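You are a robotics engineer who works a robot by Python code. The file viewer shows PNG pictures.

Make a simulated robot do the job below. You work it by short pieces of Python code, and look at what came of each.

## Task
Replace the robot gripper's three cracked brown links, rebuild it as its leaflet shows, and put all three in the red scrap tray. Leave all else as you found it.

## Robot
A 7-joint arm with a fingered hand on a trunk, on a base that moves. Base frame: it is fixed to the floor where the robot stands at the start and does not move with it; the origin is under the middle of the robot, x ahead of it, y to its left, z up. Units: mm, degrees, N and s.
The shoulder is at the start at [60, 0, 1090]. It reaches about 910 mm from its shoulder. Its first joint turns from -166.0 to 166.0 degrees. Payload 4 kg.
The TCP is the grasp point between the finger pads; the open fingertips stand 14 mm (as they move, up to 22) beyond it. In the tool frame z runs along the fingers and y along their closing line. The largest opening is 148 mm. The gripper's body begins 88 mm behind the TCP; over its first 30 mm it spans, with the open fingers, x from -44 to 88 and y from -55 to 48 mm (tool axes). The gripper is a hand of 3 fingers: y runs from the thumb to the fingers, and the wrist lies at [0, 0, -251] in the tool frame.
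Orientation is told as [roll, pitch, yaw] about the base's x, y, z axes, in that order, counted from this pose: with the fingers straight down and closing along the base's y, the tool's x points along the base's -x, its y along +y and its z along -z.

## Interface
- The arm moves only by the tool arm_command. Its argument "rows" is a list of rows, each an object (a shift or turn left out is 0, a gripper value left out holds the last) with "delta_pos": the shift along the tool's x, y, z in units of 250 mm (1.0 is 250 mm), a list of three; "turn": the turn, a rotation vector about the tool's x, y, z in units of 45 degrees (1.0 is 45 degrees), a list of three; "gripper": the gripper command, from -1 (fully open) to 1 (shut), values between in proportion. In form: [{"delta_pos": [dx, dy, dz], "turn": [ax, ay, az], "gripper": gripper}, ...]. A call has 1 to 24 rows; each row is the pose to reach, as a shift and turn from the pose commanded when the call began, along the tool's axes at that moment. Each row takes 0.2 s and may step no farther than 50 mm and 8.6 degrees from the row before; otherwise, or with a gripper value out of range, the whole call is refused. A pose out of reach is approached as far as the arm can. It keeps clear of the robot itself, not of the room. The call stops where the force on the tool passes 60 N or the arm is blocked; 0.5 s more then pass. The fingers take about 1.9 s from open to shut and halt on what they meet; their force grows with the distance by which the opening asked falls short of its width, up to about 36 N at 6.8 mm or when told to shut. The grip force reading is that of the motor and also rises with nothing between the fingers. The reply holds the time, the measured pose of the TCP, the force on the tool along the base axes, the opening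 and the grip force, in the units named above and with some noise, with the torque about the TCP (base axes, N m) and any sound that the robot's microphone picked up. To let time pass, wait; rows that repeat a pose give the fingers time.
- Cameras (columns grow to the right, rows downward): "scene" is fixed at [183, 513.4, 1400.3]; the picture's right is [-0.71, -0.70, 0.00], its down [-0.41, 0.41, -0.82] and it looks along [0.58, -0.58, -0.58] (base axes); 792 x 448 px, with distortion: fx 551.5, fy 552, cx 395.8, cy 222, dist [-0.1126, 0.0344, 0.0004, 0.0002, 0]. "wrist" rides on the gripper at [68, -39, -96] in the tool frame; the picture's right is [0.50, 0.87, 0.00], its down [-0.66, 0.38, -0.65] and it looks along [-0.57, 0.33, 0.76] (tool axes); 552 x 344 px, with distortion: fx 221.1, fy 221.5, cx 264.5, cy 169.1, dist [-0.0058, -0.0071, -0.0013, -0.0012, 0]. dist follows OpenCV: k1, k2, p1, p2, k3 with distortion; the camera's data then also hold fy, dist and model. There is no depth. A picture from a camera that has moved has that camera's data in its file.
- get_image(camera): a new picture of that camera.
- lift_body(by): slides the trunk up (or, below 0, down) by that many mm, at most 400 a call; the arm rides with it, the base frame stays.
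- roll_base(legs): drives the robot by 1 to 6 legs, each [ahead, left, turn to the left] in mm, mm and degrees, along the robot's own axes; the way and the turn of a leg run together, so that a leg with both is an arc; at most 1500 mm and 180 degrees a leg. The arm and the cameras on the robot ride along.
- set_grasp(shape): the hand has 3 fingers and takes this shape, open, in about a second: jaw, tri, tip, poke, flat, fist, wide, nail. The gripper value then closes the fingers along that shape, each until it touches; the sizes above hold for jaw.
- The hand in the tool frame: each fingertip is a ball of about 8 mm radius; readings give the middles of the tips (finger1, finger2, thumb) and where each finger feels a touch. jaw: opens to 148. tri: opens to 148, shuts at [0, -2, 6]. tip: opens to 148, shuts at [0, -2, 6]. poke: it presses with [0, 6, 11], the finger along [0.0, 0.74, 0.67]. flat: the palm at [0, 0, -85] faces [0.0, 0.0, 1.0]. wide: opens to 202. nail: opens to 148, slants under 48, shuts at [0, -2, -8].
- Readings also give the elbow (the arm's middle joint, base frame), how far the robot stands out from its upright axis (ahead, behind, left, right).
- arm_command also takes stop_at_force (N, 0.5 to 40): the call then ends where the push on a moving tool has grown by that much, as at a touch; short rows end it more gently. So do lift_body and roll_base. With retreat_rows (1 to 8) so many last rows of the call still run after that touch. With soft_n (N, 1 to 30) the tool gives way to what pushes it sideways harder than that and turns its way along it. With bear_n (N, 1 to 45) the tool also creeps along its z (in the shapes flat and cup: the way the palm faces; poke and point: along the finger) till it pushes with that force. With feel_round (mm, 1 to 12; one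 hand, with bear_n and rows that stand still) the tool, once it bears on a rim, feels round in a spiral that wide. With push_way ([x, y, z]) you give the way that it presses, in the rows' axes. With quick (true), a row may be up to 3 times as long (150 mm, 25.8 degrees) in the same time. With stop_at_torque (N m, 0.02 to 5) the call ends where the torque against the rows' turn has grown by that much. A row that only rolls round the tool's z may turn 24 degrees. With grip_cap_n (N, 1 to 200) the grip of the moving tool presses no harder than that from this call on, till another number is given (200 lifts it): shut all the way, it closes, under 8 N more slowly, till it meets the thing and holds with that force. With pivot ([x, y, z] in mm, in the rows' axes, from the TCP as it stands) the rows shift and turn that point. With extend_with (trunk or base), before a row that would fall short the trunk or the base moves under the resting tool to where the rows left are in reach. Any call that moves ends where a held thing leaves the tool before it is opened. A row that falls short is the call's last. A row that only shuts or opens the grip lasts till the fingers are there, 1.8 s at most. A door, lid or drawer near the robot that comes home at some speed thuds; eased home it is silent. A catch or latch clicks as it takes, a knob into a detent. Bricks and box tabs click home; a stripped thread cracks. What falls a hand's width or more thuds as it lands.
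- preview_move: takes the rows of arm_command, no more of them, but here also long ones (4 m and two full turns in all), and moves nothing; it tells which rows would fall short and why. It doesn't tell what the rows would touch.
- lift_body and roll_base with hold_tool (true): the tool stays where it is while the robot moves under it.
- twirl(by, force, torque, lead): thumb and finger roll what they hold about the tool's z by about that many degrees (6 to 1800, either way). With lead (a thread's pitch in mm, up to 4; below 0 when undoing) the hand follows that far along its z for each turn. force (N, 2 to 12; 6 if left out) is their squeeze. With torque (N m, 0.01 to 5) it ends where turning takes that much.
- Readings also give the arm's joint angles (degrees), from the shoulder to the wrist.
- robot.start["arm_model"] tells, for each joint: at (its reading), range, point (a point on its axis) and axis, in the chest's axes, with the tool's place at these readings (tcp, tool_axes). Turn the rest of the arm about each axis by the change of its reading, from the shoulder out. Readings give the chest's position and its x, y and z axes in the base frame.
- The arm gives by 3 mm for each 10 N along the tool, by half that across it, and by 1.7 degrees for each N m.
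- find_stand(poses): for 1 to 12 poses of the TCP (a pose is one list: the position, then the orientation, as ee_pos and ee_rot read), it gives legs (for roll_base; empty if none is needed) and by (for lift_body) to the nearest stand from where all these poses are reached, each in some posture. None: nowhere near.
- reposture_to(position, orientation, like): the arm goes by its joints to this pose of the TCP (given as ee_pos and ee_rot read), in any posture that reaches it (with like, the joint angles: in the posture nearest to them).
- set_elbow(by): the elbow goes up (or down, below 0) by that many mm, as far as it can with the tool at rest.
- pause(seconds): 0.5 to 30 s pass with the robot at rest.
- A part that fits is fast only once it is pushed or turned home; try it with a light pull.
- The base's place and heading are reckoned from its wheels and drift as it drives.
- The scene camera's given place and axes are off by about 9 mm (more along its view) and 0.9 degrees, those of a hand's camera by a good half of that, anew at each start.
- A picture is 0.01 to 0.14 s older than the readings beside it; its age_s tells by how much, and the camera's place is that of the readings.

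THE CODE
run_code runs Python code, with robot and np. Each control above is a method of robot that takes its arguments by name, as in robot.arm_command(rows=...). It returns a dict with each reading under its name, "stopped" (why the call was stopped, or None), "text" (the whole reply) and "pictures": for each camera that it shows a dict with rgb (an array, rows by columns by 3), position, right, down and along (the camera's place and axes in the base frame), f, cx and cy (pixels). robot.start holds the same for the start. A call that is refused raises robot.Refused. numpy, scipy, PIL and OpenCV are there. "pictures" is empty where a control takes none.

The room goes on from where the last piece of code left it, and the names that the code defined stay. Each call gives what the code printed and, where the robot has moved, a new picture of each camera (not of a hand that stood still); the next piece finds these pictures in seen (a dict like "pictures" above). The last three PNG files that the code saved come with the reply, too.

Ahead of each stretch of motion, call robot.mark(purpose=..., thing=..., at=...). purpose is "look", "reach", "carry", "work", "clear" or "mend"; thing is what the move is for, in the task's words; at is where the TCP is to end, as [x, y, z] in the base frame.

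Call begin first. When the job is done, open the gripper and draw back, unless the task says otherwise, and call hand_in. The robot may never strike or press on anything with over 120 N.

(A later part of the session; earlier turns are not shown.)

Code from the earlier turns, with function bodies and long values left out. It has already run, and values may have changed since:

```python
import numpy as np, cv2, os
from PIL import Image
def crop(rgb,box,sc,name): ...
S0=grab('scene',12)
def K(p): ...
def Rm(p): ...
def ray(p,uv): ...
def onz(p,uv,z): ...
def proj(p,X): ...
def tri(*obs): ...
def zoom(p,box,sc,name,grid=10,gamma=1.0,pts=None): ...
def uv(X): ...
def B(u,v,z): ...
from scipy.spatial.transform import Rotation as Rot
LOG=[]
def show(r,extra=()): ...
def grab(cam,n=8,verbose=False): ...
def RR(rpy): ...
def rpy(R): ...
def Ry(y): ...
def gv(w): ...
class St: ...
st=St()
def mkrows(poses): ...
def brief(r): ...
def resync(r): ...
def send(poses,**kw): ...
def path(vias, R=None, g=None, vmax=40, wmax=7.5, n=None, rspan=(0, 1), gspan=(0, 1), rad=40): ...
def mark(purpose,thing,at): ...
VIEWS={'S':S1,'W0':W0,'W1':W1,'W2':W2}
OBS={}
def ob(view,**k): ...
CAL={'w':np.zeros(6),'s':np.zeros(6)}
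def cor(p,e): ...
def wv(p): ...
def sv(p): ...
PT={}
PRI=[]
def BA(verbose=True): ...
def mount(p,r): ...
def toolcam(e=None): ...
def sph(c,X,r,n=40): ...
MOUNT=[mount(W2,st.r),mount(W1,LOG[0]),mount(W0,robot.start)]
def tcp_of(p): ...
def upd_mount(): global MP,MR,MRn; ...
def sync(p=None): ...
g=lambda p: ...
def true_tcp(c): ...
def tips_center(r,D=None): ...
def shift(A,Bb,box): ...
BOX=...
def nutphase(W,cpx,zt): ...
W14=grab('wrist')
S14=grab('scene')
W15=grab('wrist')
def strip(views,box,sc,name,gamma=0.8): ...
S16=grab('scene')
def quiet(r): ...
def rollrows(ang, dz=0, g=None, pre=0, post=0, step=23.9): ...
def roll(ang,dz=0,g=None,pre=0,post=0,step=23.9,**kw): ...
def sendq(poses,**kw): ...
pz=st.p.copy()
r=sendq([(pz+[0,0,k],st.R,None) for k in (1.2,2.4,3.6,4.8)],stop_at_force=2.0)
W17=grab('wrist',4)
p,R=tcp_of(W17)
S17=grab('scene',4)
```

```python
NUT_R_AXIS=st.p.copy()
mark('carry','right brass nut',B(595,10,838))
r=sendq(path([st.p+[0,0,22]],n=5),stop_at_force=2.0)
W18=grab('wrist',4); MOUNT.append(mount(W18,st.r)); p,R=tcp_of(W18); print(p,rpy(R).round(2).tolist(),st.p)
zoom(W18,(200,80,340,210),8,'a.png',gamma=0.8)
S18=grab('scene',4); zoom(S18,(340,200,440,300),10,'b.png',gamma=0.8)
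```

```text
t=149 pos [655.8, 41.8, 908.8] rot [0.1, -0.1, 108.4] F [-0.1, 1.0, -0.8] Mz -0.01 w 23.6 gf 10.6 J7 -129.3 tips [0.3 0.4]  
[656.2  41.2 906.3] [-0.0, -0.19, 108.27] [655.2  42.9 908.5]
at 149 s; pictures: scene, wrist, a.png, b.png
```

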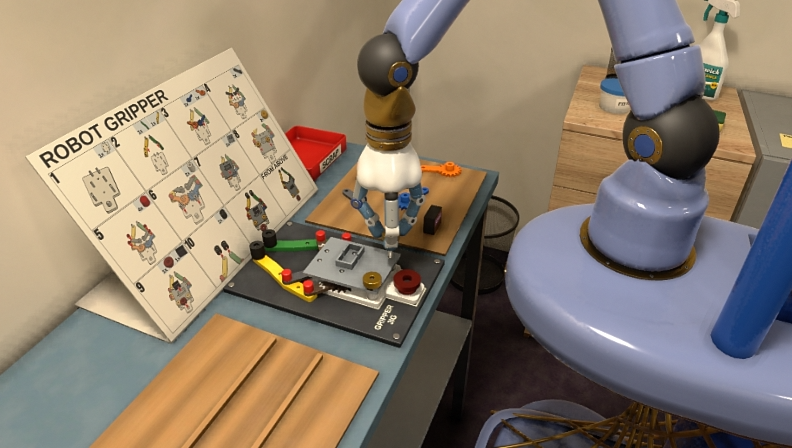

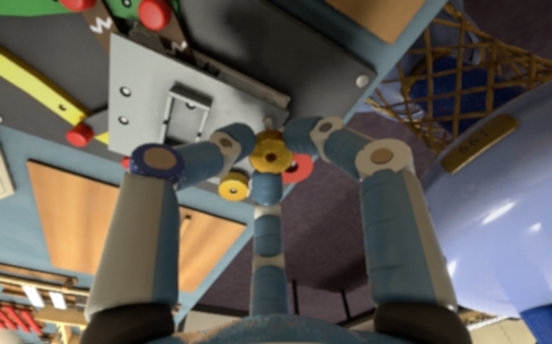

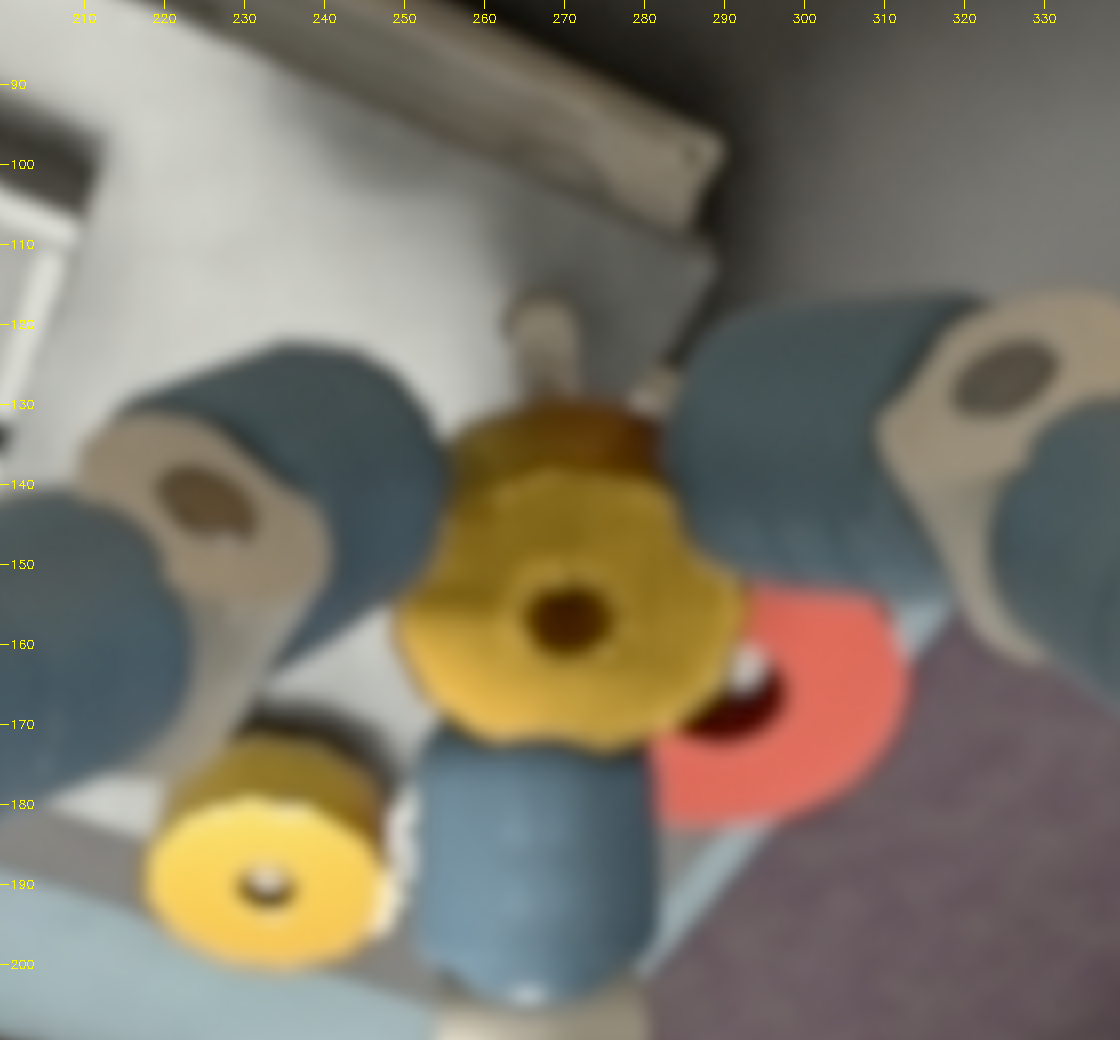

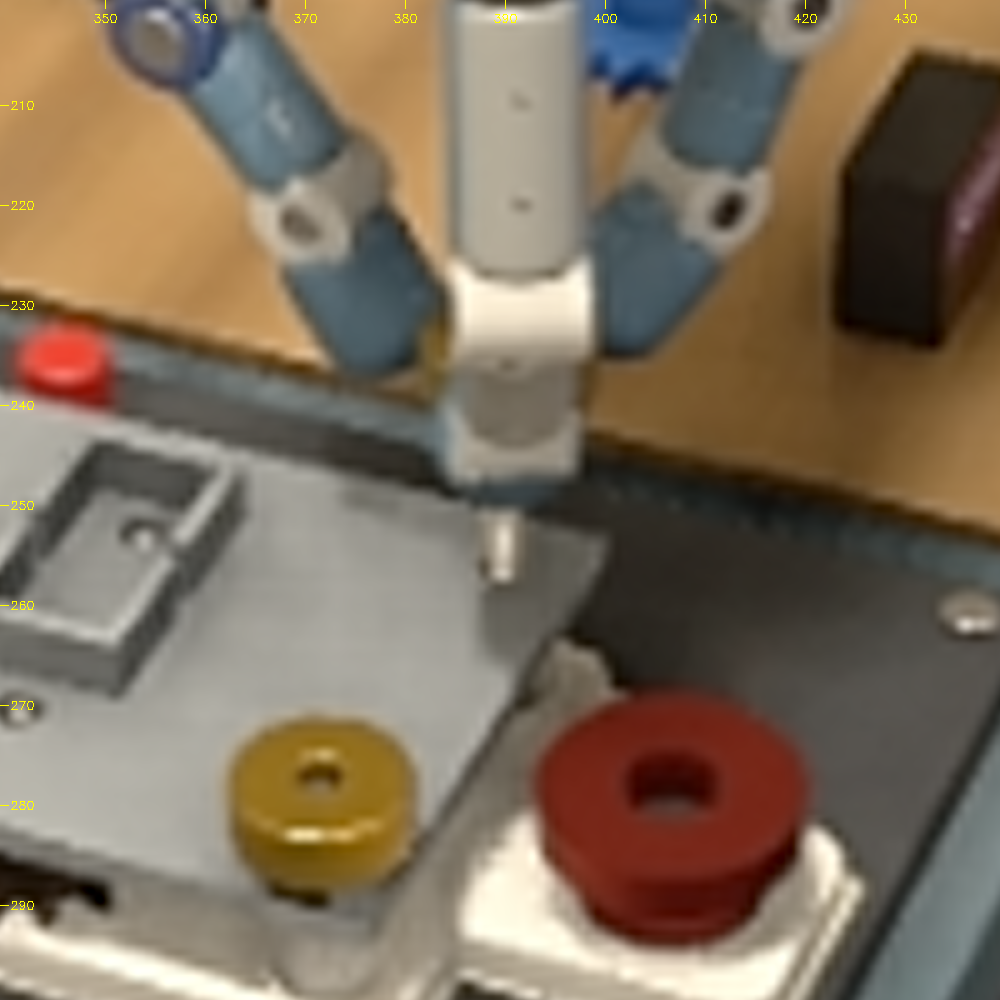

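```python
PARK={}
pk=B(598,8,841.0)
r=sendq(path([pk+[0,0,66],pk+[0,0,6]],R=Ry(-8),n=19,rad=45,rspan=(0,0.95))); st.yaw=-8
r=sendq(path([pk+[0,0,-4]],n=4),stop_at_force=2.0)
PARK['nutR']=(st.p.copy(),st.R.copy())
W19=grab('wrist',4); MOUNT.append(mount(W19,st.r)); p,R=tcp_of(W19); print(p,rpy(R).round(2).tolist(),st.p)
zoom(W19,(200,80,340,210),8,'a.png',gamma=0.8)
S19=grab('scene',4); zoom(S19,(240,215,440,400),6,'b.png',gamma=0.8)
```

```text
t=153 pos [551.4, 229.4, 846.3] rot [0.1, 0.0, -8.1] F [-0.6, -1.0, 0.0] Mz 0.0 w 23.4 gf 10.1 J7 2.0 tips [0.7 0.6]  
  t=155 pos [551.0, 228.4, 842.7] rot [0.1, 0.0, -8.0] F [0.0, -0.7, 1.0] Mz 0.01 w 23.4 gf 10.1 J7 2.2 tips [0.7 0.6]  stopped in row 4: the force on the tool changed by as much as was asked; the commanded pose now lies on the ro
[551.2 229.5 841.9] [0.13, 0.01, -7.93] [551.  228.6 842.4]
at 155 s; pictures: scene, wrist, a.png, b.png
```

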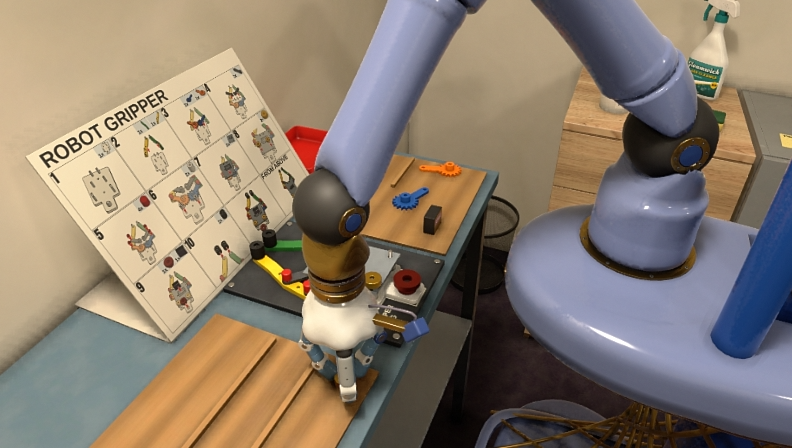

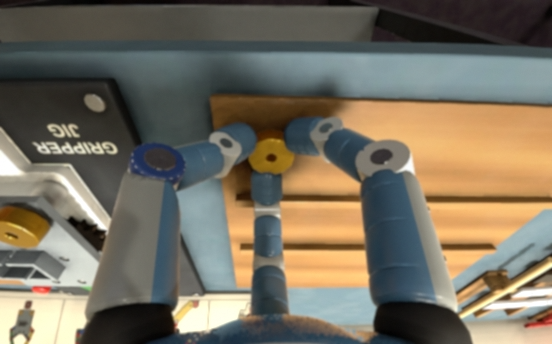

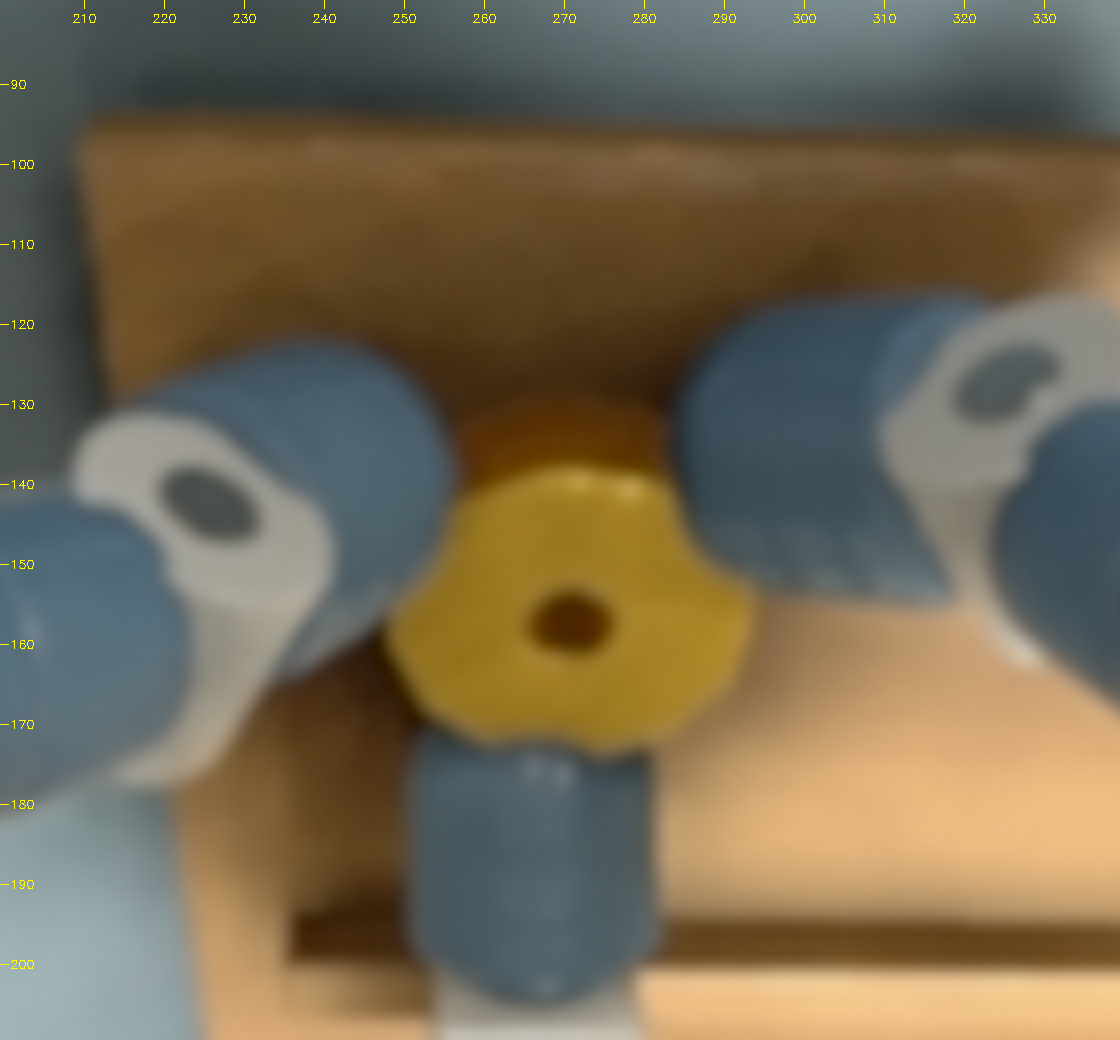

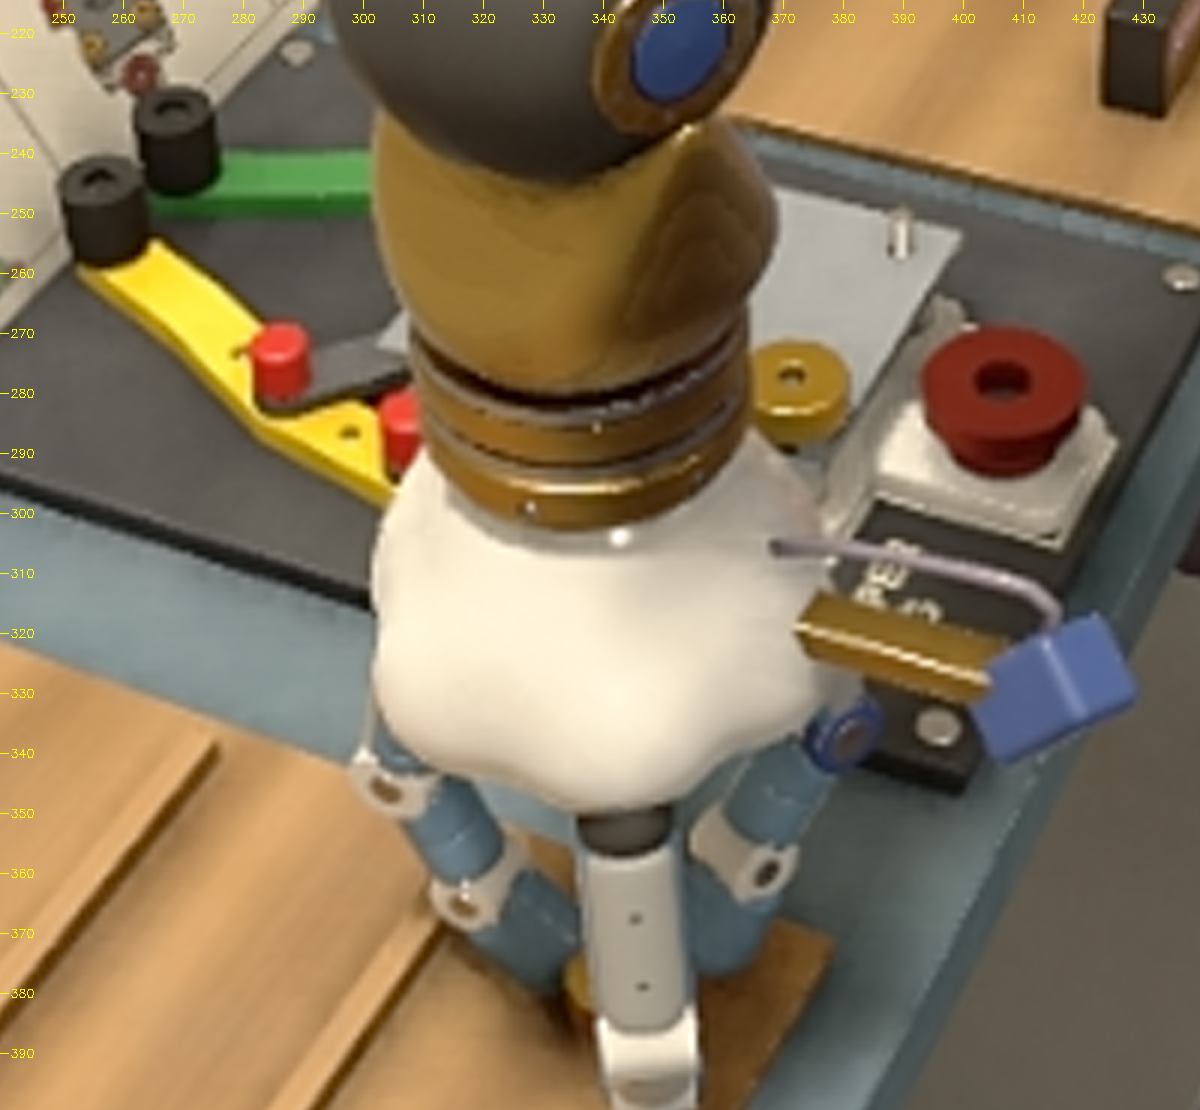

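```python
def after_stop(r,poses,p_start):
    # the commanded pose lies on the rows' line, as far along as the tool got
    P=np.array([p_start]+[q[0] for q in poses],float); m=np.array(r['ee_pos']); best=None
    for a,b in zip(P[:-1],P[1:]):
        d=b-a; L=d@d; s=0 if L<1e-9 else np.clip((m-a)@d/L,0,1); x=a+s*d; e=np.linalg.norm(m-x)
        if best is None or e<best[0]: best=(e,x)
    st.p=best[1]
def sendq(poses,**kw):
    p0=st.p.copy(); r=robot.arm_command(rows=mkrows(poses),**kw); quiet(r)
    st.p=np.array(poses[-1][0],float); st.R=poses[-1][1]
    for _,_,g in poses:
        if g is not None: st.g=g
    if any(k in kw for k in('bear_n','soft_n')): resync(r)
    elif r['stopped']: after_stop(r,poses,p0)
    return r
def look(n=4):
    W=grab('wrist',n); W['rd']={k:v for k,v in st.r.items() if k!='pictures'}; MOUNT.append(mount(W,st.r)); upd_mount(); p,R=tcp_of(W)
    print('  cam tcp',p,rpy(R).round(2).tolist(),'cmd',st.p); return W
st.p[:2]=[551.4,230.0]
mark('clear','right brass nut',st.p+[0,0,30])
r=sendq([(st.p,st.R,gv(36))])
pn=np.array([*(PT['nutL'][:2]+[0.3,-0.6]),877.6]); print(pn)
mark('reach','left brass nut',pn)
r=sendq(path([st.p+[0,0,72],pn+[0,0,36],pn+[0,0,16]],R=Ry(-150),n=24,rspan=(0.05,1.0),rad=30)); st.yaw=-150
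W20=look()
zoom(W20,(200,80,340,210),8,'a.png',gamma=0.8)
```

```text
t=156 pos [552.3, 229.2, 842.8] rot [0.1, 0.0, -8.0] F [-0.34, 0.19, 0.55] Mz 0.0 w 36.7 gf 0.0 J7 2.1 tips [0.6 0.4]  
[629.6 106.1 877.6]
  t=161 pos [630.1, 107.2, 891.4] rot [-0.2, 0.1, -149.8] F [1.3, 0.3, 0.3] Mz -0.01 w 37.1 gf 0.1 J7 100.5 tips [ 0.3 -0.7]  
  cam tcp [630.9 107.9 891.7] [-0.25, 0.15, -149.89] cmd [629.6 106.1 893.6]
at 161 s; pictures: scene, wrist, a.png
```

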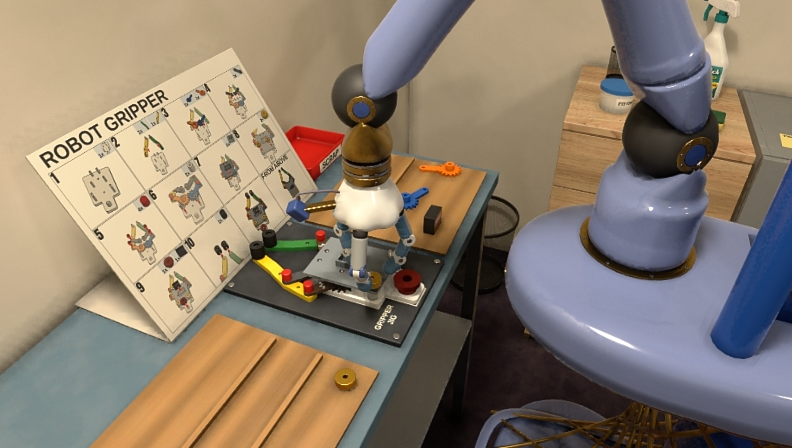

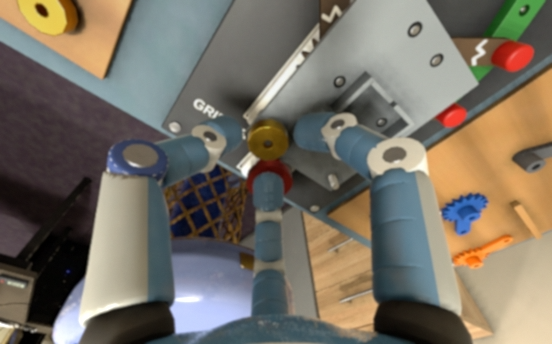

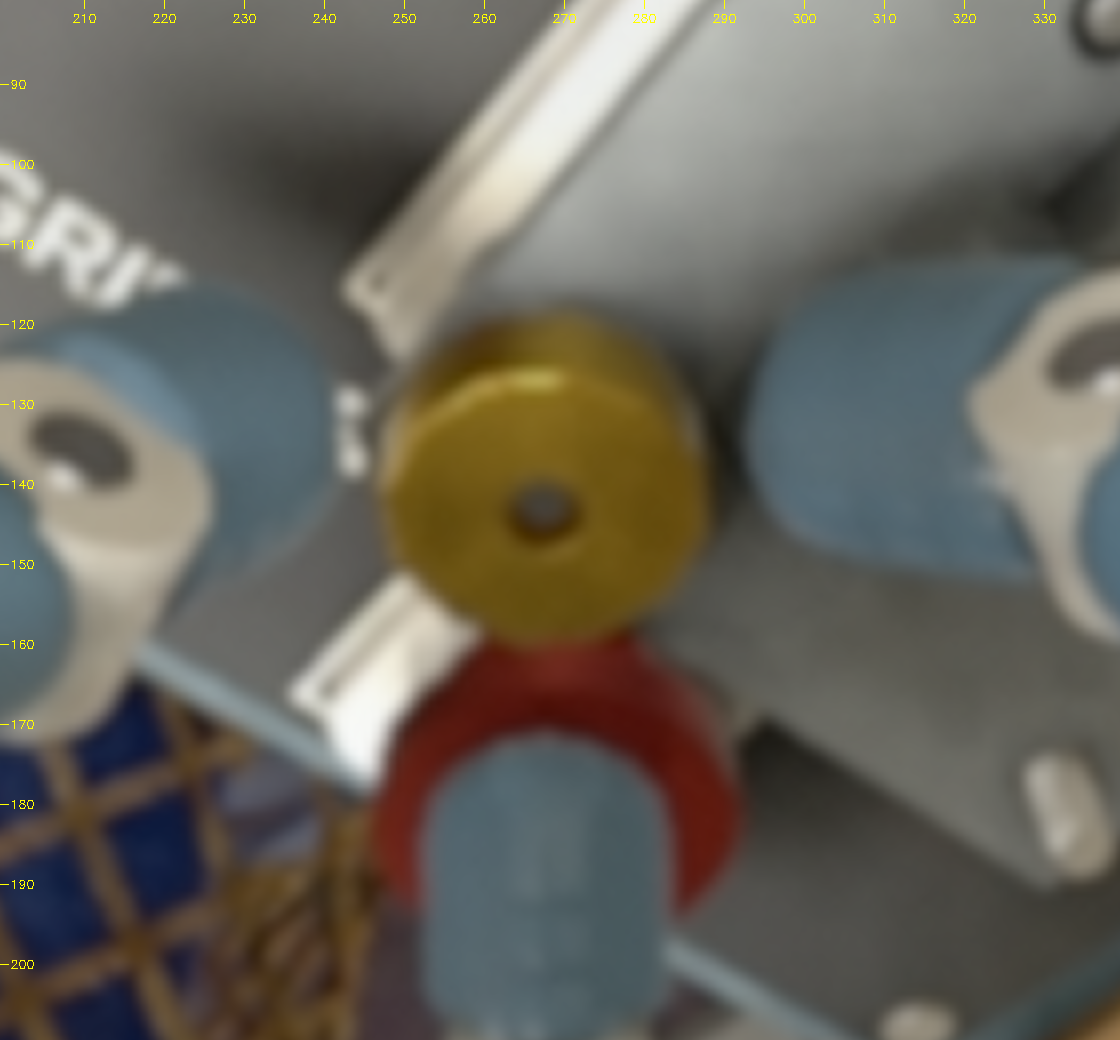

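```python
from scipy.optimize import minimize
from scipy.ndimage import map_coordinates
def samp(img,P): return np.stack([map_coordinates(img[...,k],[P[...,1].ravel(),P[...,0].ravel()],order=1,mode='nearest') for k in range(3)],-1).reshape(P.shape[:-1]+(3,))
def fitc(W,c,X,r,search=3.0,dpx=1.2,arc=None):
    img=np.sqrt(np.asarray(W['rgb']).astype(np.float32)); X=np.array(X,float)
    a=np.linspace(0,2*np.pi,48,endpoint=False) if arc is None else np.radians(np.linspace(*arc,40))
    ring=np.c_[np.cos(a),np.sin(a),0*a]; c0=proj(c,X)[0]; P=proj(c,X+r*ring)-c0
    T=proj(c,X+r*np.c_[np.cos(a+.01),np.sin(a+.01),0*a])-c0-P; N=np.c_[T[:,1],-T[:,0]]; N/=np.linalg.norm(N,axis=1)[:,None]; N*=np.sign((N*P).sum(1))[:,None]
    def sc(q):
        d=samp(img,q+P+dpx*N)-samp(img,q+P-dpx*N); return -np.sqrt(np.linalg.norm(d,axis=1)+1e-3).mean()
    gs=np.arange(-search,search+.01,0.5); best=min(((sc(c0+[i,j]),i,j) for i in gs for j in gs))
    o=minimize(sc,c0+best[1:],method='Nelder-Mead',options={'xatol':0.02,'initial_simplex':c0+np.array(best[1:])+np.array([[0,0],[.3,0],[0,.3]])})
    return o.x,o.x+P
RAD={'scr':4.3,'cap':7,'nut':3.0,'hGL':2.9,'hGR':2.9,'hL':2.9,'hR':2.9,'knob':6.3,'blue':9,'orange':9,'grey':7.5,'blueE':2.9,'orangeE':2.9,'greyE':2.9}
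def rad(n): return RAD.get(n) or RAD[n[:3]]
def sheet(W,res,name='a.png',half=13,sc=9,gamma=0.8):
    tiles=[]
    for n,(q,E) in res.items():
        x0,y0=int(round(q[0]))-half,int(round(q[1]))-half
        M=np.array([[sc,0,-(x0-0.5)*sc-0.5],[0,sc,-(y0-0.5)*sc-0.5]],float)
        im=cv2.warpAffine(np.asarray(W['rgb']).astype(np.float32),M,(2*half*sc,2*half*sc),flags=cv2.INTER_CUBIC); im=(255*(np.clip(im,0,255)/255)**gamma).astype(np.uint8).copy()
        for u,v in list(E)+[q]: cv2.circle(im,(int((u-x0+.5)*sc),int((v-y0+.5)*sc)),1,(0,255,255),-1)
        cv2.putText(im,'%s %.1f %.1f'%(n,*q),(3,14),0,0.45,(255,255,0),1); tiles.append(im)
    while len(tiles)%6: tiles.append(tiles[0]*0)
    out=np.vstack([np.hstack(tiles[i:i+6]) for i in range(0,len(tiles),6)])
    if name: Image.fromarray(out).save(name)
    return out
def auto(W,names,c=None,search=4):
    c=c or wv(W); return {n:fitc(W,c,PT[n],rad(n),search) for n in names}
A={'W15':(W15,['hR','hL','nutL','scr_nr','scr_nl']),'W18':(W18,['hR','hL','nutL','scr_nr','capR1','capL2']),'W20':(W20,['nutL','hGL','hR','hL','capR2','capR1','scr_nl','scr_nr','blue']),'W14':(W14,['nutL','knob','hGL','scr_nr','capL1','capL2','capR1','capR2','blue'])}
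RES={k:auto(*v) for k,v in A.items()}
Image.fromarray(np.vstack([sheet(A[k][0],RES[k],None) for k in A])).save('a.png')
```

```text
at 161 s; pictures: a.png
```

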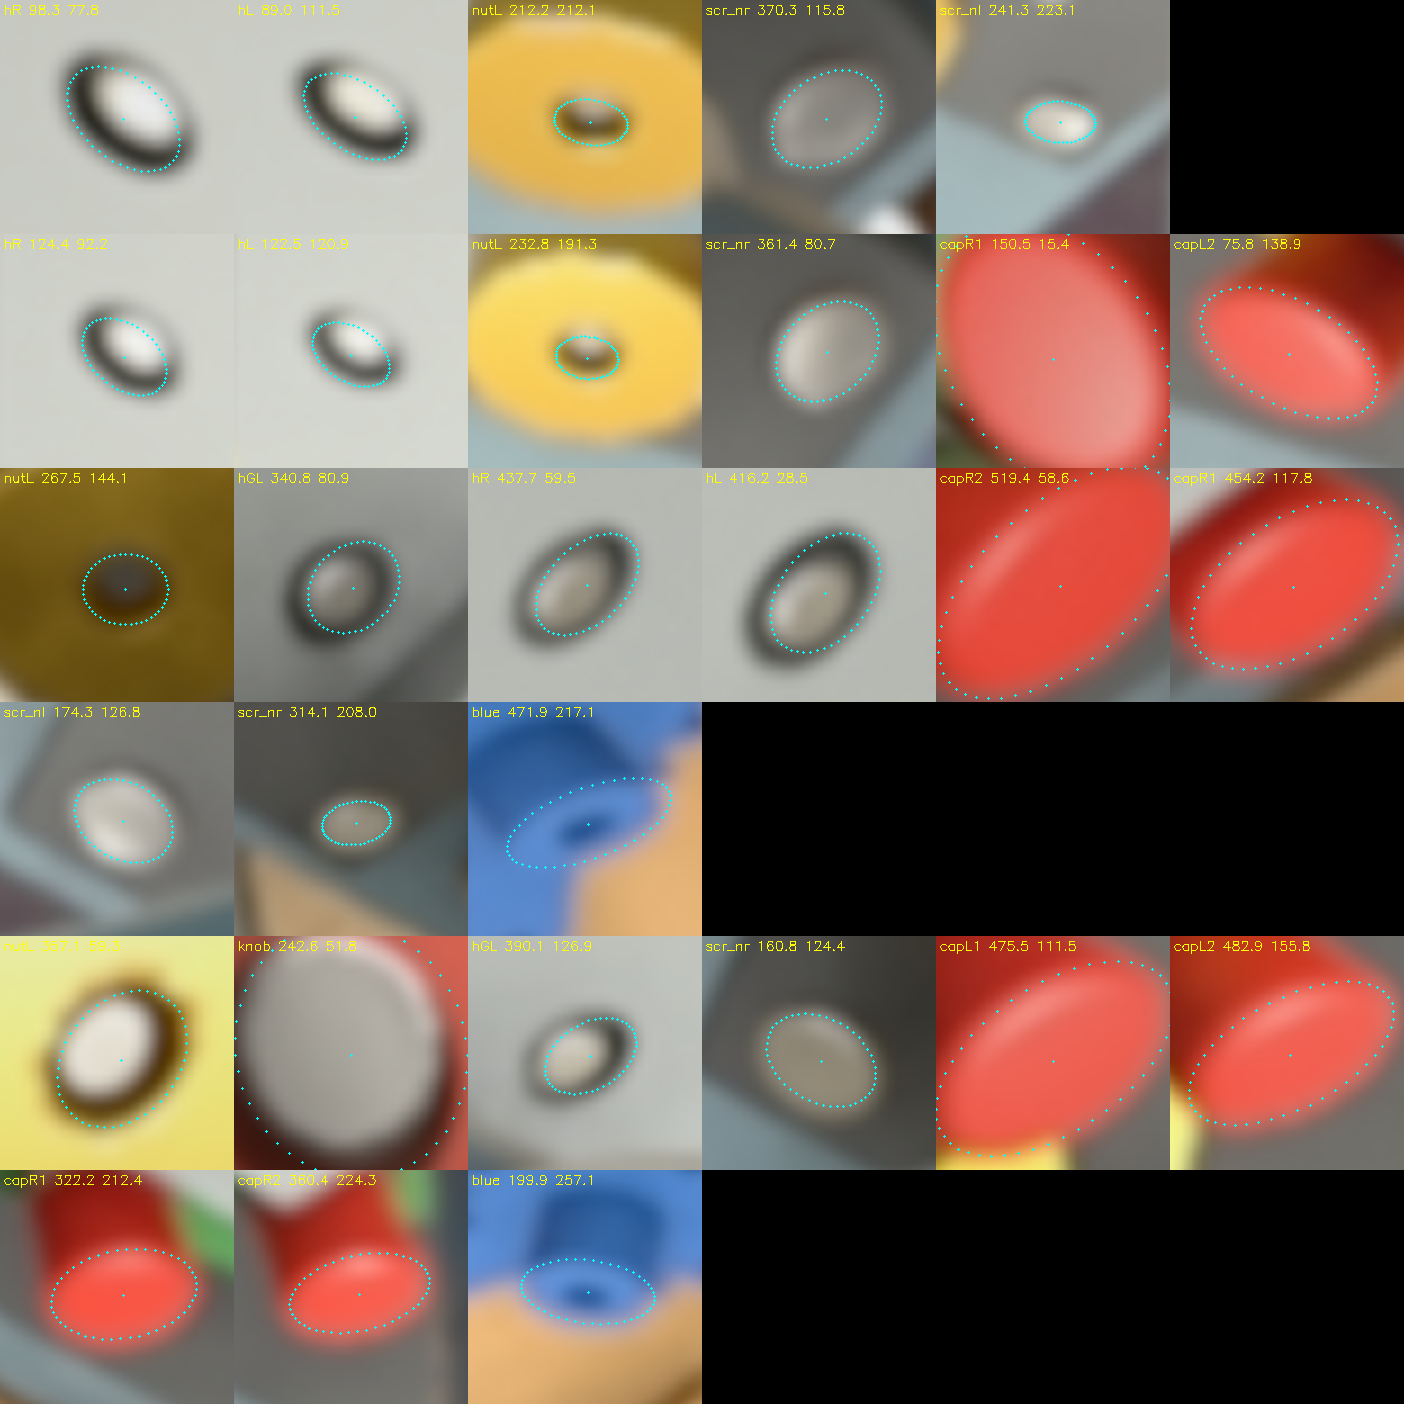

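```python
def fitc(W,c,X,r,search=3.0,dpx=1.2,arc=None,sign=0):
    img=np.sqrt(np.asarray(W['rgb']).astype(np.float32)); X=np.array(X,float)
    a=np.linspace(0,2*np.pi,48,endpoint=False) if arc is None else np.radians(np.linspace(*arc,40))
    ring=np.c_[np.cos(a),np.sin(a),0*a]; c0=proj(c,X)[0]; P=proj(c,X+r*ring)-c0
    T=proj(c,X+r*np.c_[np.cos(a+.01),np.sin(a+.01),0*a])-c0-P; N=np.c_[T[:,1],-T[:,0]]; N/=np.linalg.norm(N,axis=1)[:,None]; N*=np.sign((N*P).sum(1))[:,None]
    def sc(q):
        d=samp(img,q+P+dpx*N)-samp(img,q+P-dpx*N)
        if sign: d=sign*d[:,:2].sum(1) if sign in(1,-1) else d; return -(np.sign(d)*np.sqrt(np.abs(d)+.05)).mean()
        return -np.sqrt(np.linalg.norm(d,axis=1)+1e-3).mean()
    gs=np.arange(-search,search+.01,0.5); best=min(((sc(c0+[i,j]),i,j) for i in gs for j in gs))
    o=minimize(sc,c0+best[1:],method='Nelder-Mead',options={'xatol':0.02,'initial_simplex':c0+np.array(best[1:])+np.array([[0,0],[.3,0],[0,.3]])})
    return o.x,o.x+P
RAD.update(hGL=3.4,hGR=3.4,hL=3.4,hR=3.4,nut=3.2,scr=4.6,blue=2.9,orange=2.9,grey=2.9)
def sgn(n): return 0 if n[:3] in('cap',) else (-1 if n[:3]=='scr' else 1)
def auto(W,names,c=None,search=4):
    c=c or wv(W); return {n:fitc(W,c,PT[n],rad(n),search,sign=sgn(n)) for n in names}
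RES={k:auto(*v) for k,v in A.items()}
Image.fromarray(np.vstack([sheet(A[k][0],RES[k],None) for k in A])).save('a.png')
for k in A:
    VIEWS[k]=A[k][0]; ob(k,**{n:q[0] for n,q in RES[k].items()})
BA(); print(toolcam()['position'])
for z in (0,4,8): print(z,proj(toolcam(),[0,0,z]))
```

```text
w [0.42, -0.23, -0.22, -2.92, -1.27, -0.82] [0.06, 0.12, 0.14, 0.36, 2.31, 2.67] s [0.66, -0.71, -0.62, -3.97, -1.56, 25.04]
W0 [-0.05, 0.08, -0.62, 6.45, -4.49, -0.2]
W1 [0.06, 0.01, 0.0, -0.11, -0.08, -0.23]
W2 [-0.02, 0.06, -0.03, -0.25, 0.12, 0.12]
W3 [0.04, -0.02, -0.05, -0.49, -0.04, 0.49]
W4 [-0.02, -0.15, 0.25, 1.03, -0.79, -1.37]
W5 [0.02, 0.07, 0.05, 0.4, -0.17, -1.13]
W10 [0.03, -0.03, -0.08, 0.11, 0.32, 0.25]
W15 [0.01, -0.01, -0.03, 0.74, -0.58, 0.31]
W18 [0.02, 0.02, 0.02, -0.27, 0.21, 0.03]
W20 [-0.05, 0.0, 0.22, -0.44, 0.17, 0.69]
W14 [-0.02, 0.1, -0.29, -0.11, 0.59, -0.01]
S rms 0.22 [('bR_fl', [-1.0, -0.4])]
W0 rms 0.26 []
W1 rms 0.34 [('padL', [0.7, 1.1])]
W2 rms 0.31 [('grey', [-0.8, -0.1]), ('bL_fr', [-0.3, -0.9])]
W3 rms 0.22 []
W4 rms 0.31 []
W5 rms 0.24 []
W10 rms 0.51 [('nutR', [1.1, 0.1]), ('nutL', [-0.1, 1.0])]
W15 rms 0.31 []
W18 rms 0.12 []
W20 rms 0.24 []
W14 rms 0.61 [('knob', [0.2, -2.2])]
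bL_fr [775.8 277.8 821.6] [823.4 -33.1 821.6] [0.9 0.9 3.6]
bL_nr [533.9 187.1 821.5] [565.1 -26.5 821.5] [0.7 0.7 3.6]
bR_fl [865.7  44.4 821.7] [ 819.3 -283.1  821.7] [0.9 0.7 3.6]
bR_nl [625.4 -54.  821.5] [ 559.6 -284.4  821.5] [0.7 0.8 3.6]
blue [ 772.3 -116.9  840.3] [ 672.3 -397.7  840.3] [0.7 0.6 3.6]
blueE [ 772.8 -169.9  828. ] [ 652.9 -447.1  828. ] [0.9 0.7 3.6]
capL1 [701.4 164.5 853.4] [ 712.  -110.2  853.4] [0.5 0.5 3.6]
capL2 [743.9 170.7 853.3] [ 753.6 -120.4  853.3] [0.5 0.5 3.6]
capR1 [746.4  49.5 853.3] [ 710.6 -233.7  853.3] [0.3 0.3 3.6]
capR2 [781.5  74.1 853.3] [ 752.4 -224.1  853.3] [0.4 0.5 3.6]
grey [823.1 -58.1 840. ] [ 741.4 -362.2  840. ] [0.7 0.6 3.6]
greyE [875.5 -65.  828.5] [ 787.4 -388.3  828.5] [0.9 0.8 3.6]
hGL [683.3 115.  857.3] [ 676.6 -149.3  857.3] [0.3 0.3 3.6]
hL [725.8 121.6 857.2] [ 718.5 -159.2  857.2] [0.4 0.4 3.6]
hR [734.9  99.4 857.2] [ 718.6 -183.1  857.2] [0.3 0.4 3.6]
knob [604.2  59.5 855.2] [ 582.5 -171.2  855.2] [0.3 0.3 3.6]
nutL [628.7 105.8 871.1] [ 622.6 -137.5  871.1] [0.3 0.3 3.6]
nutR [654.2  42.9 871. ] [ 622.6 -205.3  871. ] [0.3 0.2 3.6]
orange [ 786.  -260.5  840.3] [ 631.2 -536.   840.3] [1.5 1.6 3.6]
orangeE [ 829.4 -229.8  828. ] [ 682.9 -523.7  828. ] [1.1 0.9 3.6]
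padL [826.7 164.5 856.1] [ 828.1 -157.2  856.1] [0.8 0.8 3.6]
padR [838.4 134.8 856.1] [ 827.8 -189.1  856.1] [0.8 0.7 3.6]
plFL [722.7 155.9 857.3] [ 728.5 -126.2  857.3] [0.8 0.7 3.6]
plFR [757.   70.9 857.4] [ 728.5 -217.8  857.4] [0.6 0.5 3.6]
scr_fl [806.8 232.3 827.7] [835.1 -86.9 827.7] [0.8 0.9 3.6]
scr_fr [869.1  73.3 827.7] [ 833.3 -257.6  827.7] [0.8 0.7 3.6]
scr_nl [556.2 132.6 827.8] [565.3 -85.4 827.8] [0.5 0.5 3.6]
scr_nr [618.8 -25.6 827.8] [ 564.1 -255.5  827.8] [0.4 0.4 3.6]
svFL [695.7 108.5 891.9] [ 685.6 -160.   891.9] [0.5 0.4 3.6]
svNL [678.3 100.8 891.8] [ 666.7 -160.6  891.8] [0.5 0.4 3.6]
yh [767.1 168.7 834.4] [ 774.5 -131.   834.4] [0.6 0.7 3.6]
[ 67.4 -42.1 -97.3]
0 [[268.4 161.2]]
4 [[268.3 156.9]]
8 [[268.2 152.7]]
at 161 s; pictures: a.png
```

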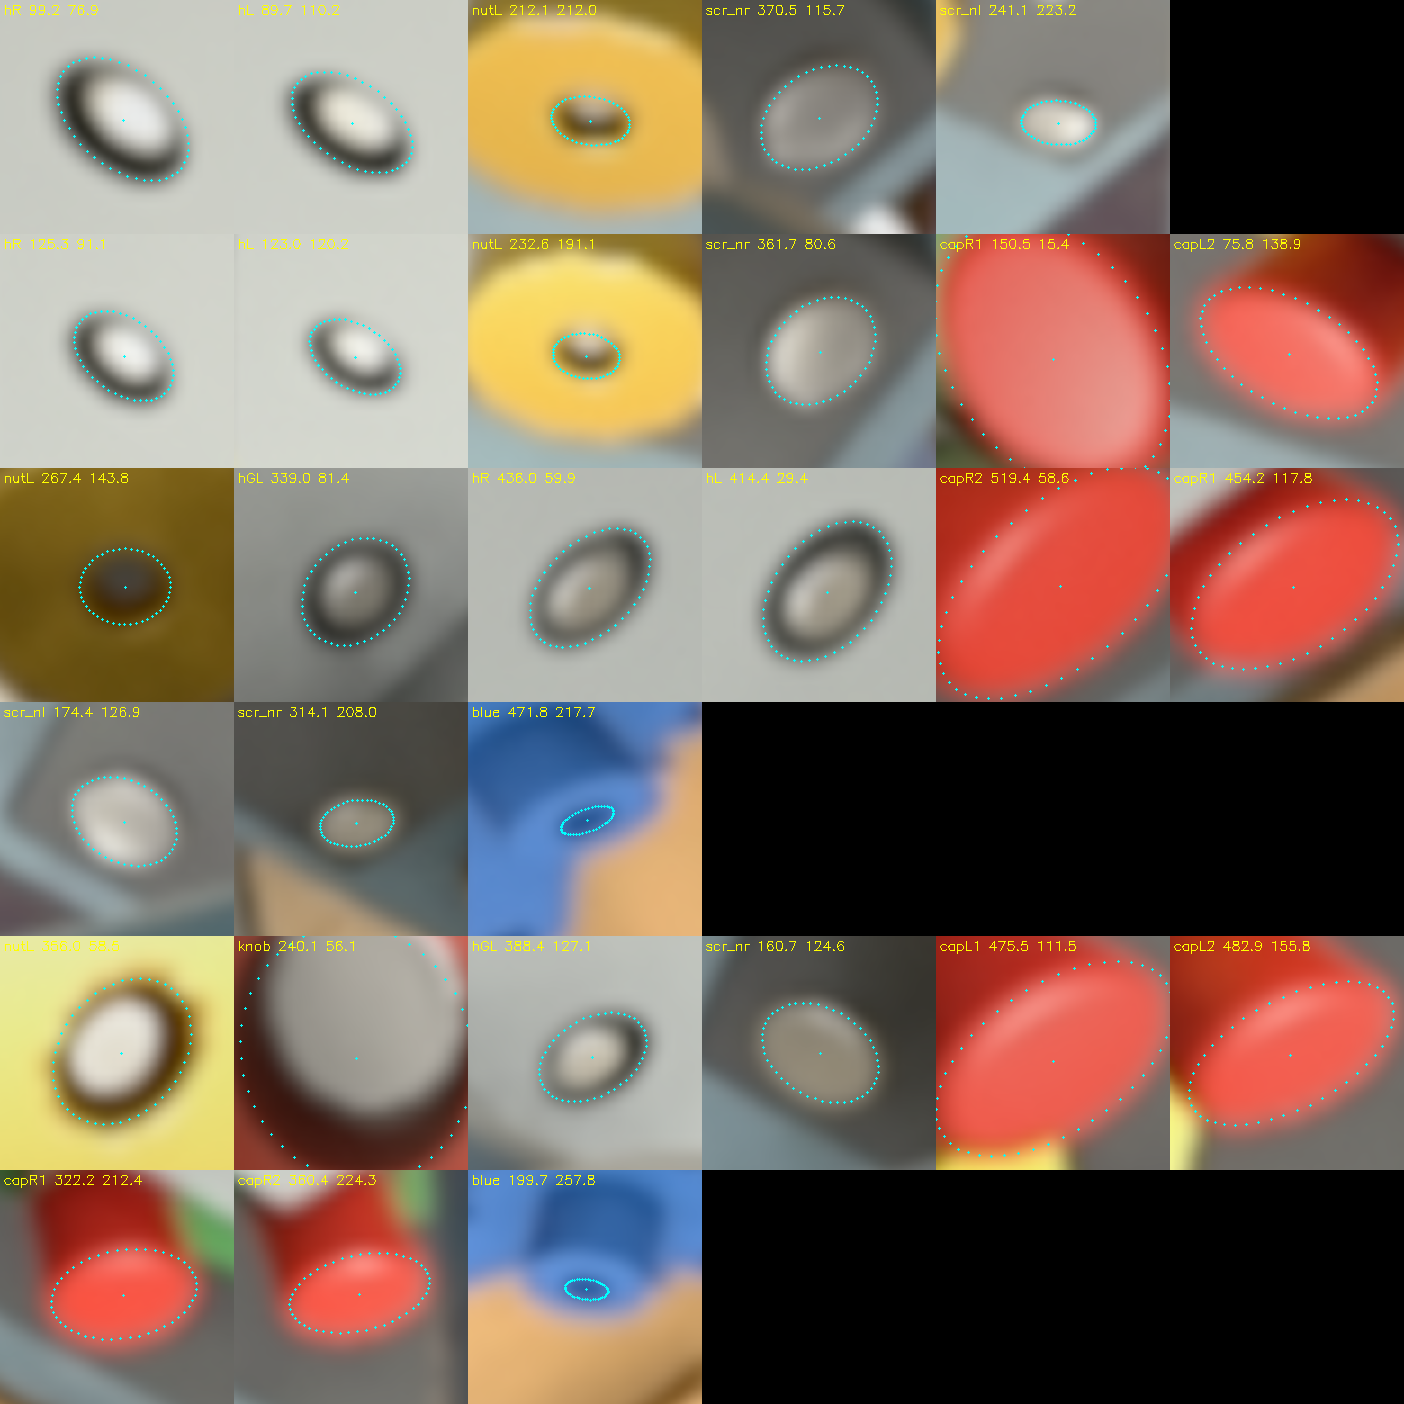

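```python
del OBS[('W14','knob')]
PRI[:]=[('hR',(735,99,861.6),(1e3,1e3,0.05))]
BA(False); print(toolcam()['position'],{k:PT[k].round(1).tolist() for k in('nutL','capR1','bL_nr','scr_nr','blue','blueE','grey','greyE','svNL')})
p,R=true_tcp(CAL['cams']['W20']); print('true',p,'cmd',st.p)
tgt=np.array([*PT['nutL'][:2],877.0]); d=tgt-p; print(d)
r=sendq(path([st.p+d],n=4,g=gv(34)))
mark('work','left brass nut',st.p+[0,0,4])
r=sendq([(st.p,st.R,gv(27)),(st.p,st.R,1.0)],grip_cap_n=12)
r=roll(-268,dz=-0.75,post=2)
W21=look(); zoom(W21,(200,80,340,210),8,'a.png',gamma=0.8)
```

```text
[  67.3  -42.1 -101.7] {'nutL': [628.8, 105.7, 875.5], 'capR1': [746.4, 49.5, 857.7], 'bL_nr': [534.0, 187.1, 825.9], 'scr_nr': [618.8, -25.5, 832.3], 'blue': [772.3, -116.8, 844.7], 'blueE': [772.8, -169.9, 832.4], 'grey': [823.1, -58.1, 844.4], 'greyE': [875.4, -65.0, 833.0], 'svNL': [678.4, 100.8, 896.2]}
true [630.8 107.9 892.4] cmd [629.6 106.1 893.6]
[ -2.   -2.1 -15.4]
  t=162 pos [628.5, 105.4, 876.6] rot [-0.2, 0.2, -149.8] F [0.3, 0.8, -0.2] Mz 0.0 w 33.5 gf 0.0 J7 99.9 tips [-0.6 -0.3]  
  t=163 pos [628.6, 105.2, 876.4] rot [-0.2, 0.2, -149.8] F [0.06, 0.07, 0.15] Mz -0.01 w 28.7 gf 8.6 J7 99.9 tips [ 0.6 -0.9]  
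  t=166 pos [627.9, 106.2, 876.6] rot [-0.1, 0.0, 118.6] F [-1.8, 2.67, -1.52] Mz -0.06 w 27.2 gf 12.0 J7 -122.0 tips [0.3 0.5]  
  cam tcp [628.5 105.8 877.5] [-0.13, -0.2, 118.46] cmd [627.6 104.  878.9]
at 166 s; pictures: scene, wrist, a.png
```

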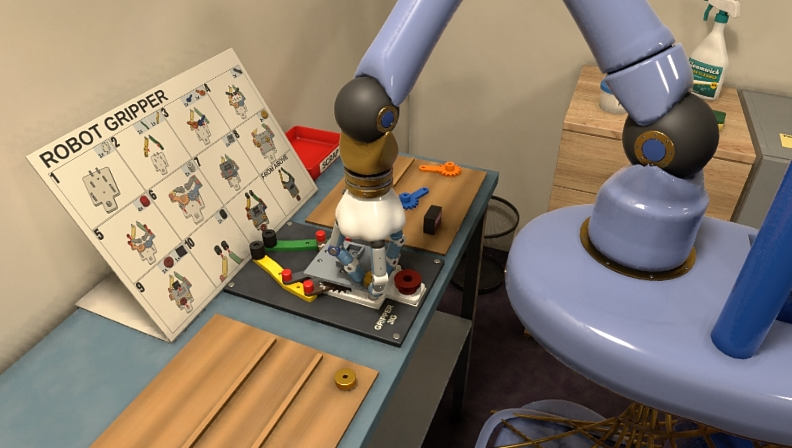

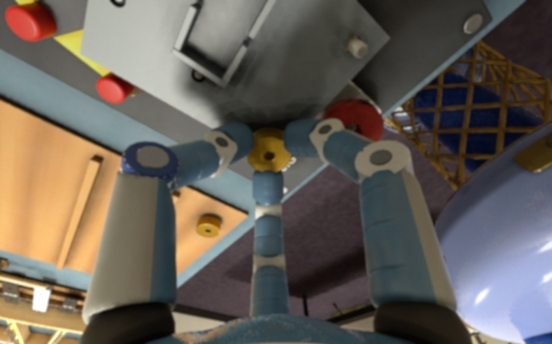

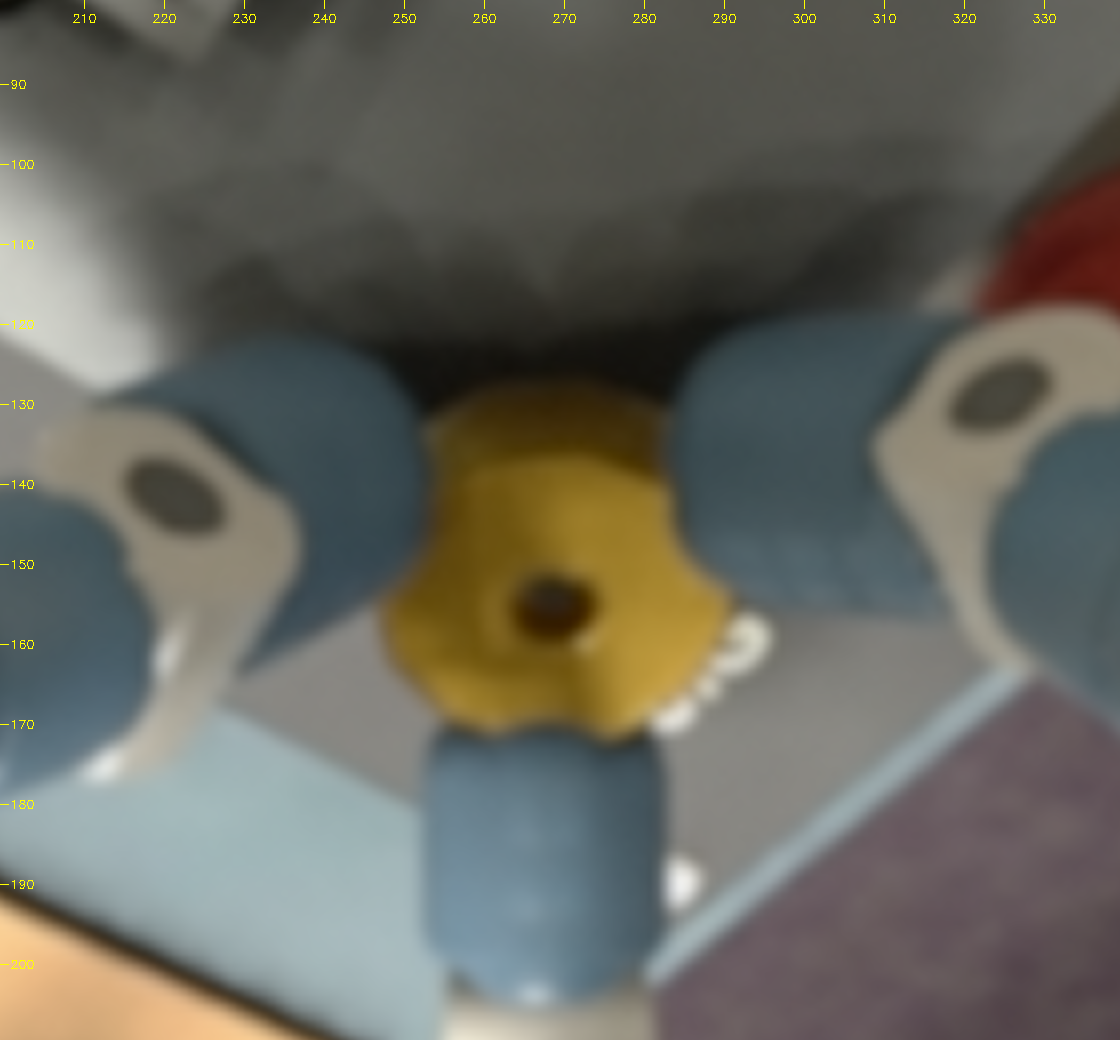

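```python
def undo_stroke():
    r=roll(336,g=gv(35),pre=1)
    r=sendq([(st.p,st.R,gv(27)),(st.p,st.R,1.0)],grip_cap_n=10)
    r=roll(-336,dz=-0.95,post=1)
    return r
for i in range(4):
    r=undo_stroke()
    f=np.array(r.get('mean force',r['wrist_force']))
    if r['stopped'] or np.abs(f).max()>7: print('halt'); break
else:
    NUT_L_AXIS=st.p.copy(); pz=st.p.copy()
    r=sendq([(pz+[0,0,k],st.R,None) for k in (1.5,3,5,8,12,16,20,23)],stop_at_force=2.0)
W22=look(); zoom(W22,(200,80,340,210),8,'a.png',gamma=0.8)
S22=grab('scene',4); zoom(S22,(320,220,440,320),10,'b.png',gamma=0.8)
```

```text
t=171 pos [627.5, 104.0, 877.9] rot [-0.4, -0.3, 142.1] F [0.9, -0.3, 0.3] Mz -0.02 w 34.6 gf 0.0 J7 156.2 tips [ 0.1 -0. ]  
  t=172 pos [627.8, 104.0, 877.5] rot [-0.4, -0.3, 142.2] F [0.29, 0.07, 0.05] Mz 0.0 w 28.8 gf 8.7 J7 156.1 tips [ 0.8 -1.3]  
  t=176 pos [628.6, 103.7, 878.7] rot [-0.1, 0.0, 118.3] F [0.0, -0.2, 1.1] Mz -0.06 w 27.8 gf 6.9 J7 -122.1 tips [ 0.2 -0.6]  
  t=180 pos [628.3, 105.3, 878.2] rot [-0.3, -0.2, 142.1] F [-0.8, -0.7, -0.1] Mz 0.0 w 34.6 gf 0.1 J7 156.0 tips [ 0.6 -0.1]  
  t=182 pos [628.2, 105.1, 877.8] rot [-0.1, -0.2, 142.3] F [-0.23, 0.12, -0.05] Mz 0.01 w 28.5 gf 8.1 J7 155.9 tips [-0.1 -0.5]  
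  t=186 pos [628.0, 105.7, 879.1] rot [-0.3, -0.1, 118.1] F [-1.3, 0.8, 1.8] Mz -0.03 w 27.6 gf 7.2 J7 -121.8 tips [ 0.  -1.6]  
  t=190 pos [628.3, 104.6, 878.6] rot [-0.4, -0.3, 142.1] F [-0.2, 0.2, 0.2] Mz 0.03 w 34.7 gf 0.1 J7 156.5 tips [0.1 0.1]  
  t=192 pos [628.6, 105.2, 879.6] rot [-0.4, -0.3, 142.5] F [0.7, 0.04, -0.01] Mz 0.01 w 27.7 gf 8.2 J7 156.5 tips [ 0.5 -0.6]  
  t=195 pos [628.7, 105.2, 880.2] rot [-0.3, 0.0, 118.2] F [2.0, 1.1, 0.0] Mz -0.02 w 27.5 gf 9.9 J7 -121.8 tips [-0.2 -0.7]  
  t=200 pos [628.2, 105.4, 880.1] rot [-0.2, -0.4, 141.7] F [0.1, -0.7, -0.9] Mz 0.03 w 35.9 gf 0.1 J7 157.2 tips [-0.1 -0.5]  
  t=201 pos [628.0, 105.4, 880.9] rot [-0.2, -0.3, 142.0] F [0.32, -0.41, 0.01] Mz -0.03 w 26.4 gf 6.8 J7 157.2 tips [ 0.7 -0.6]  
  t=205 pos [626.2, 106.1, 879.9] rot [0.0, 0.0, 118.5] F [-1.5, 0.1, 1.5] Mz 0.0 w 27.0 gf 7.1 J7 -122.4 tips [ 0.5 -1.5]  
  t=207 pos [627.8, 104.3, 904.6] rot [-0.1, 0.0, 118.2] F [-0.2, -0.4, -1.4] Mz 0.01 w 25.7 gf 7.0 J7 -125.3 tips [-0.2 -2.1]  
  cam tcp [628.4 105.3 904. ] [0.03, -0.11, 118.28] cmd [627.6 104.  905.7]
at 207 s; pictures: scene, wrist, a.png, b.png
```

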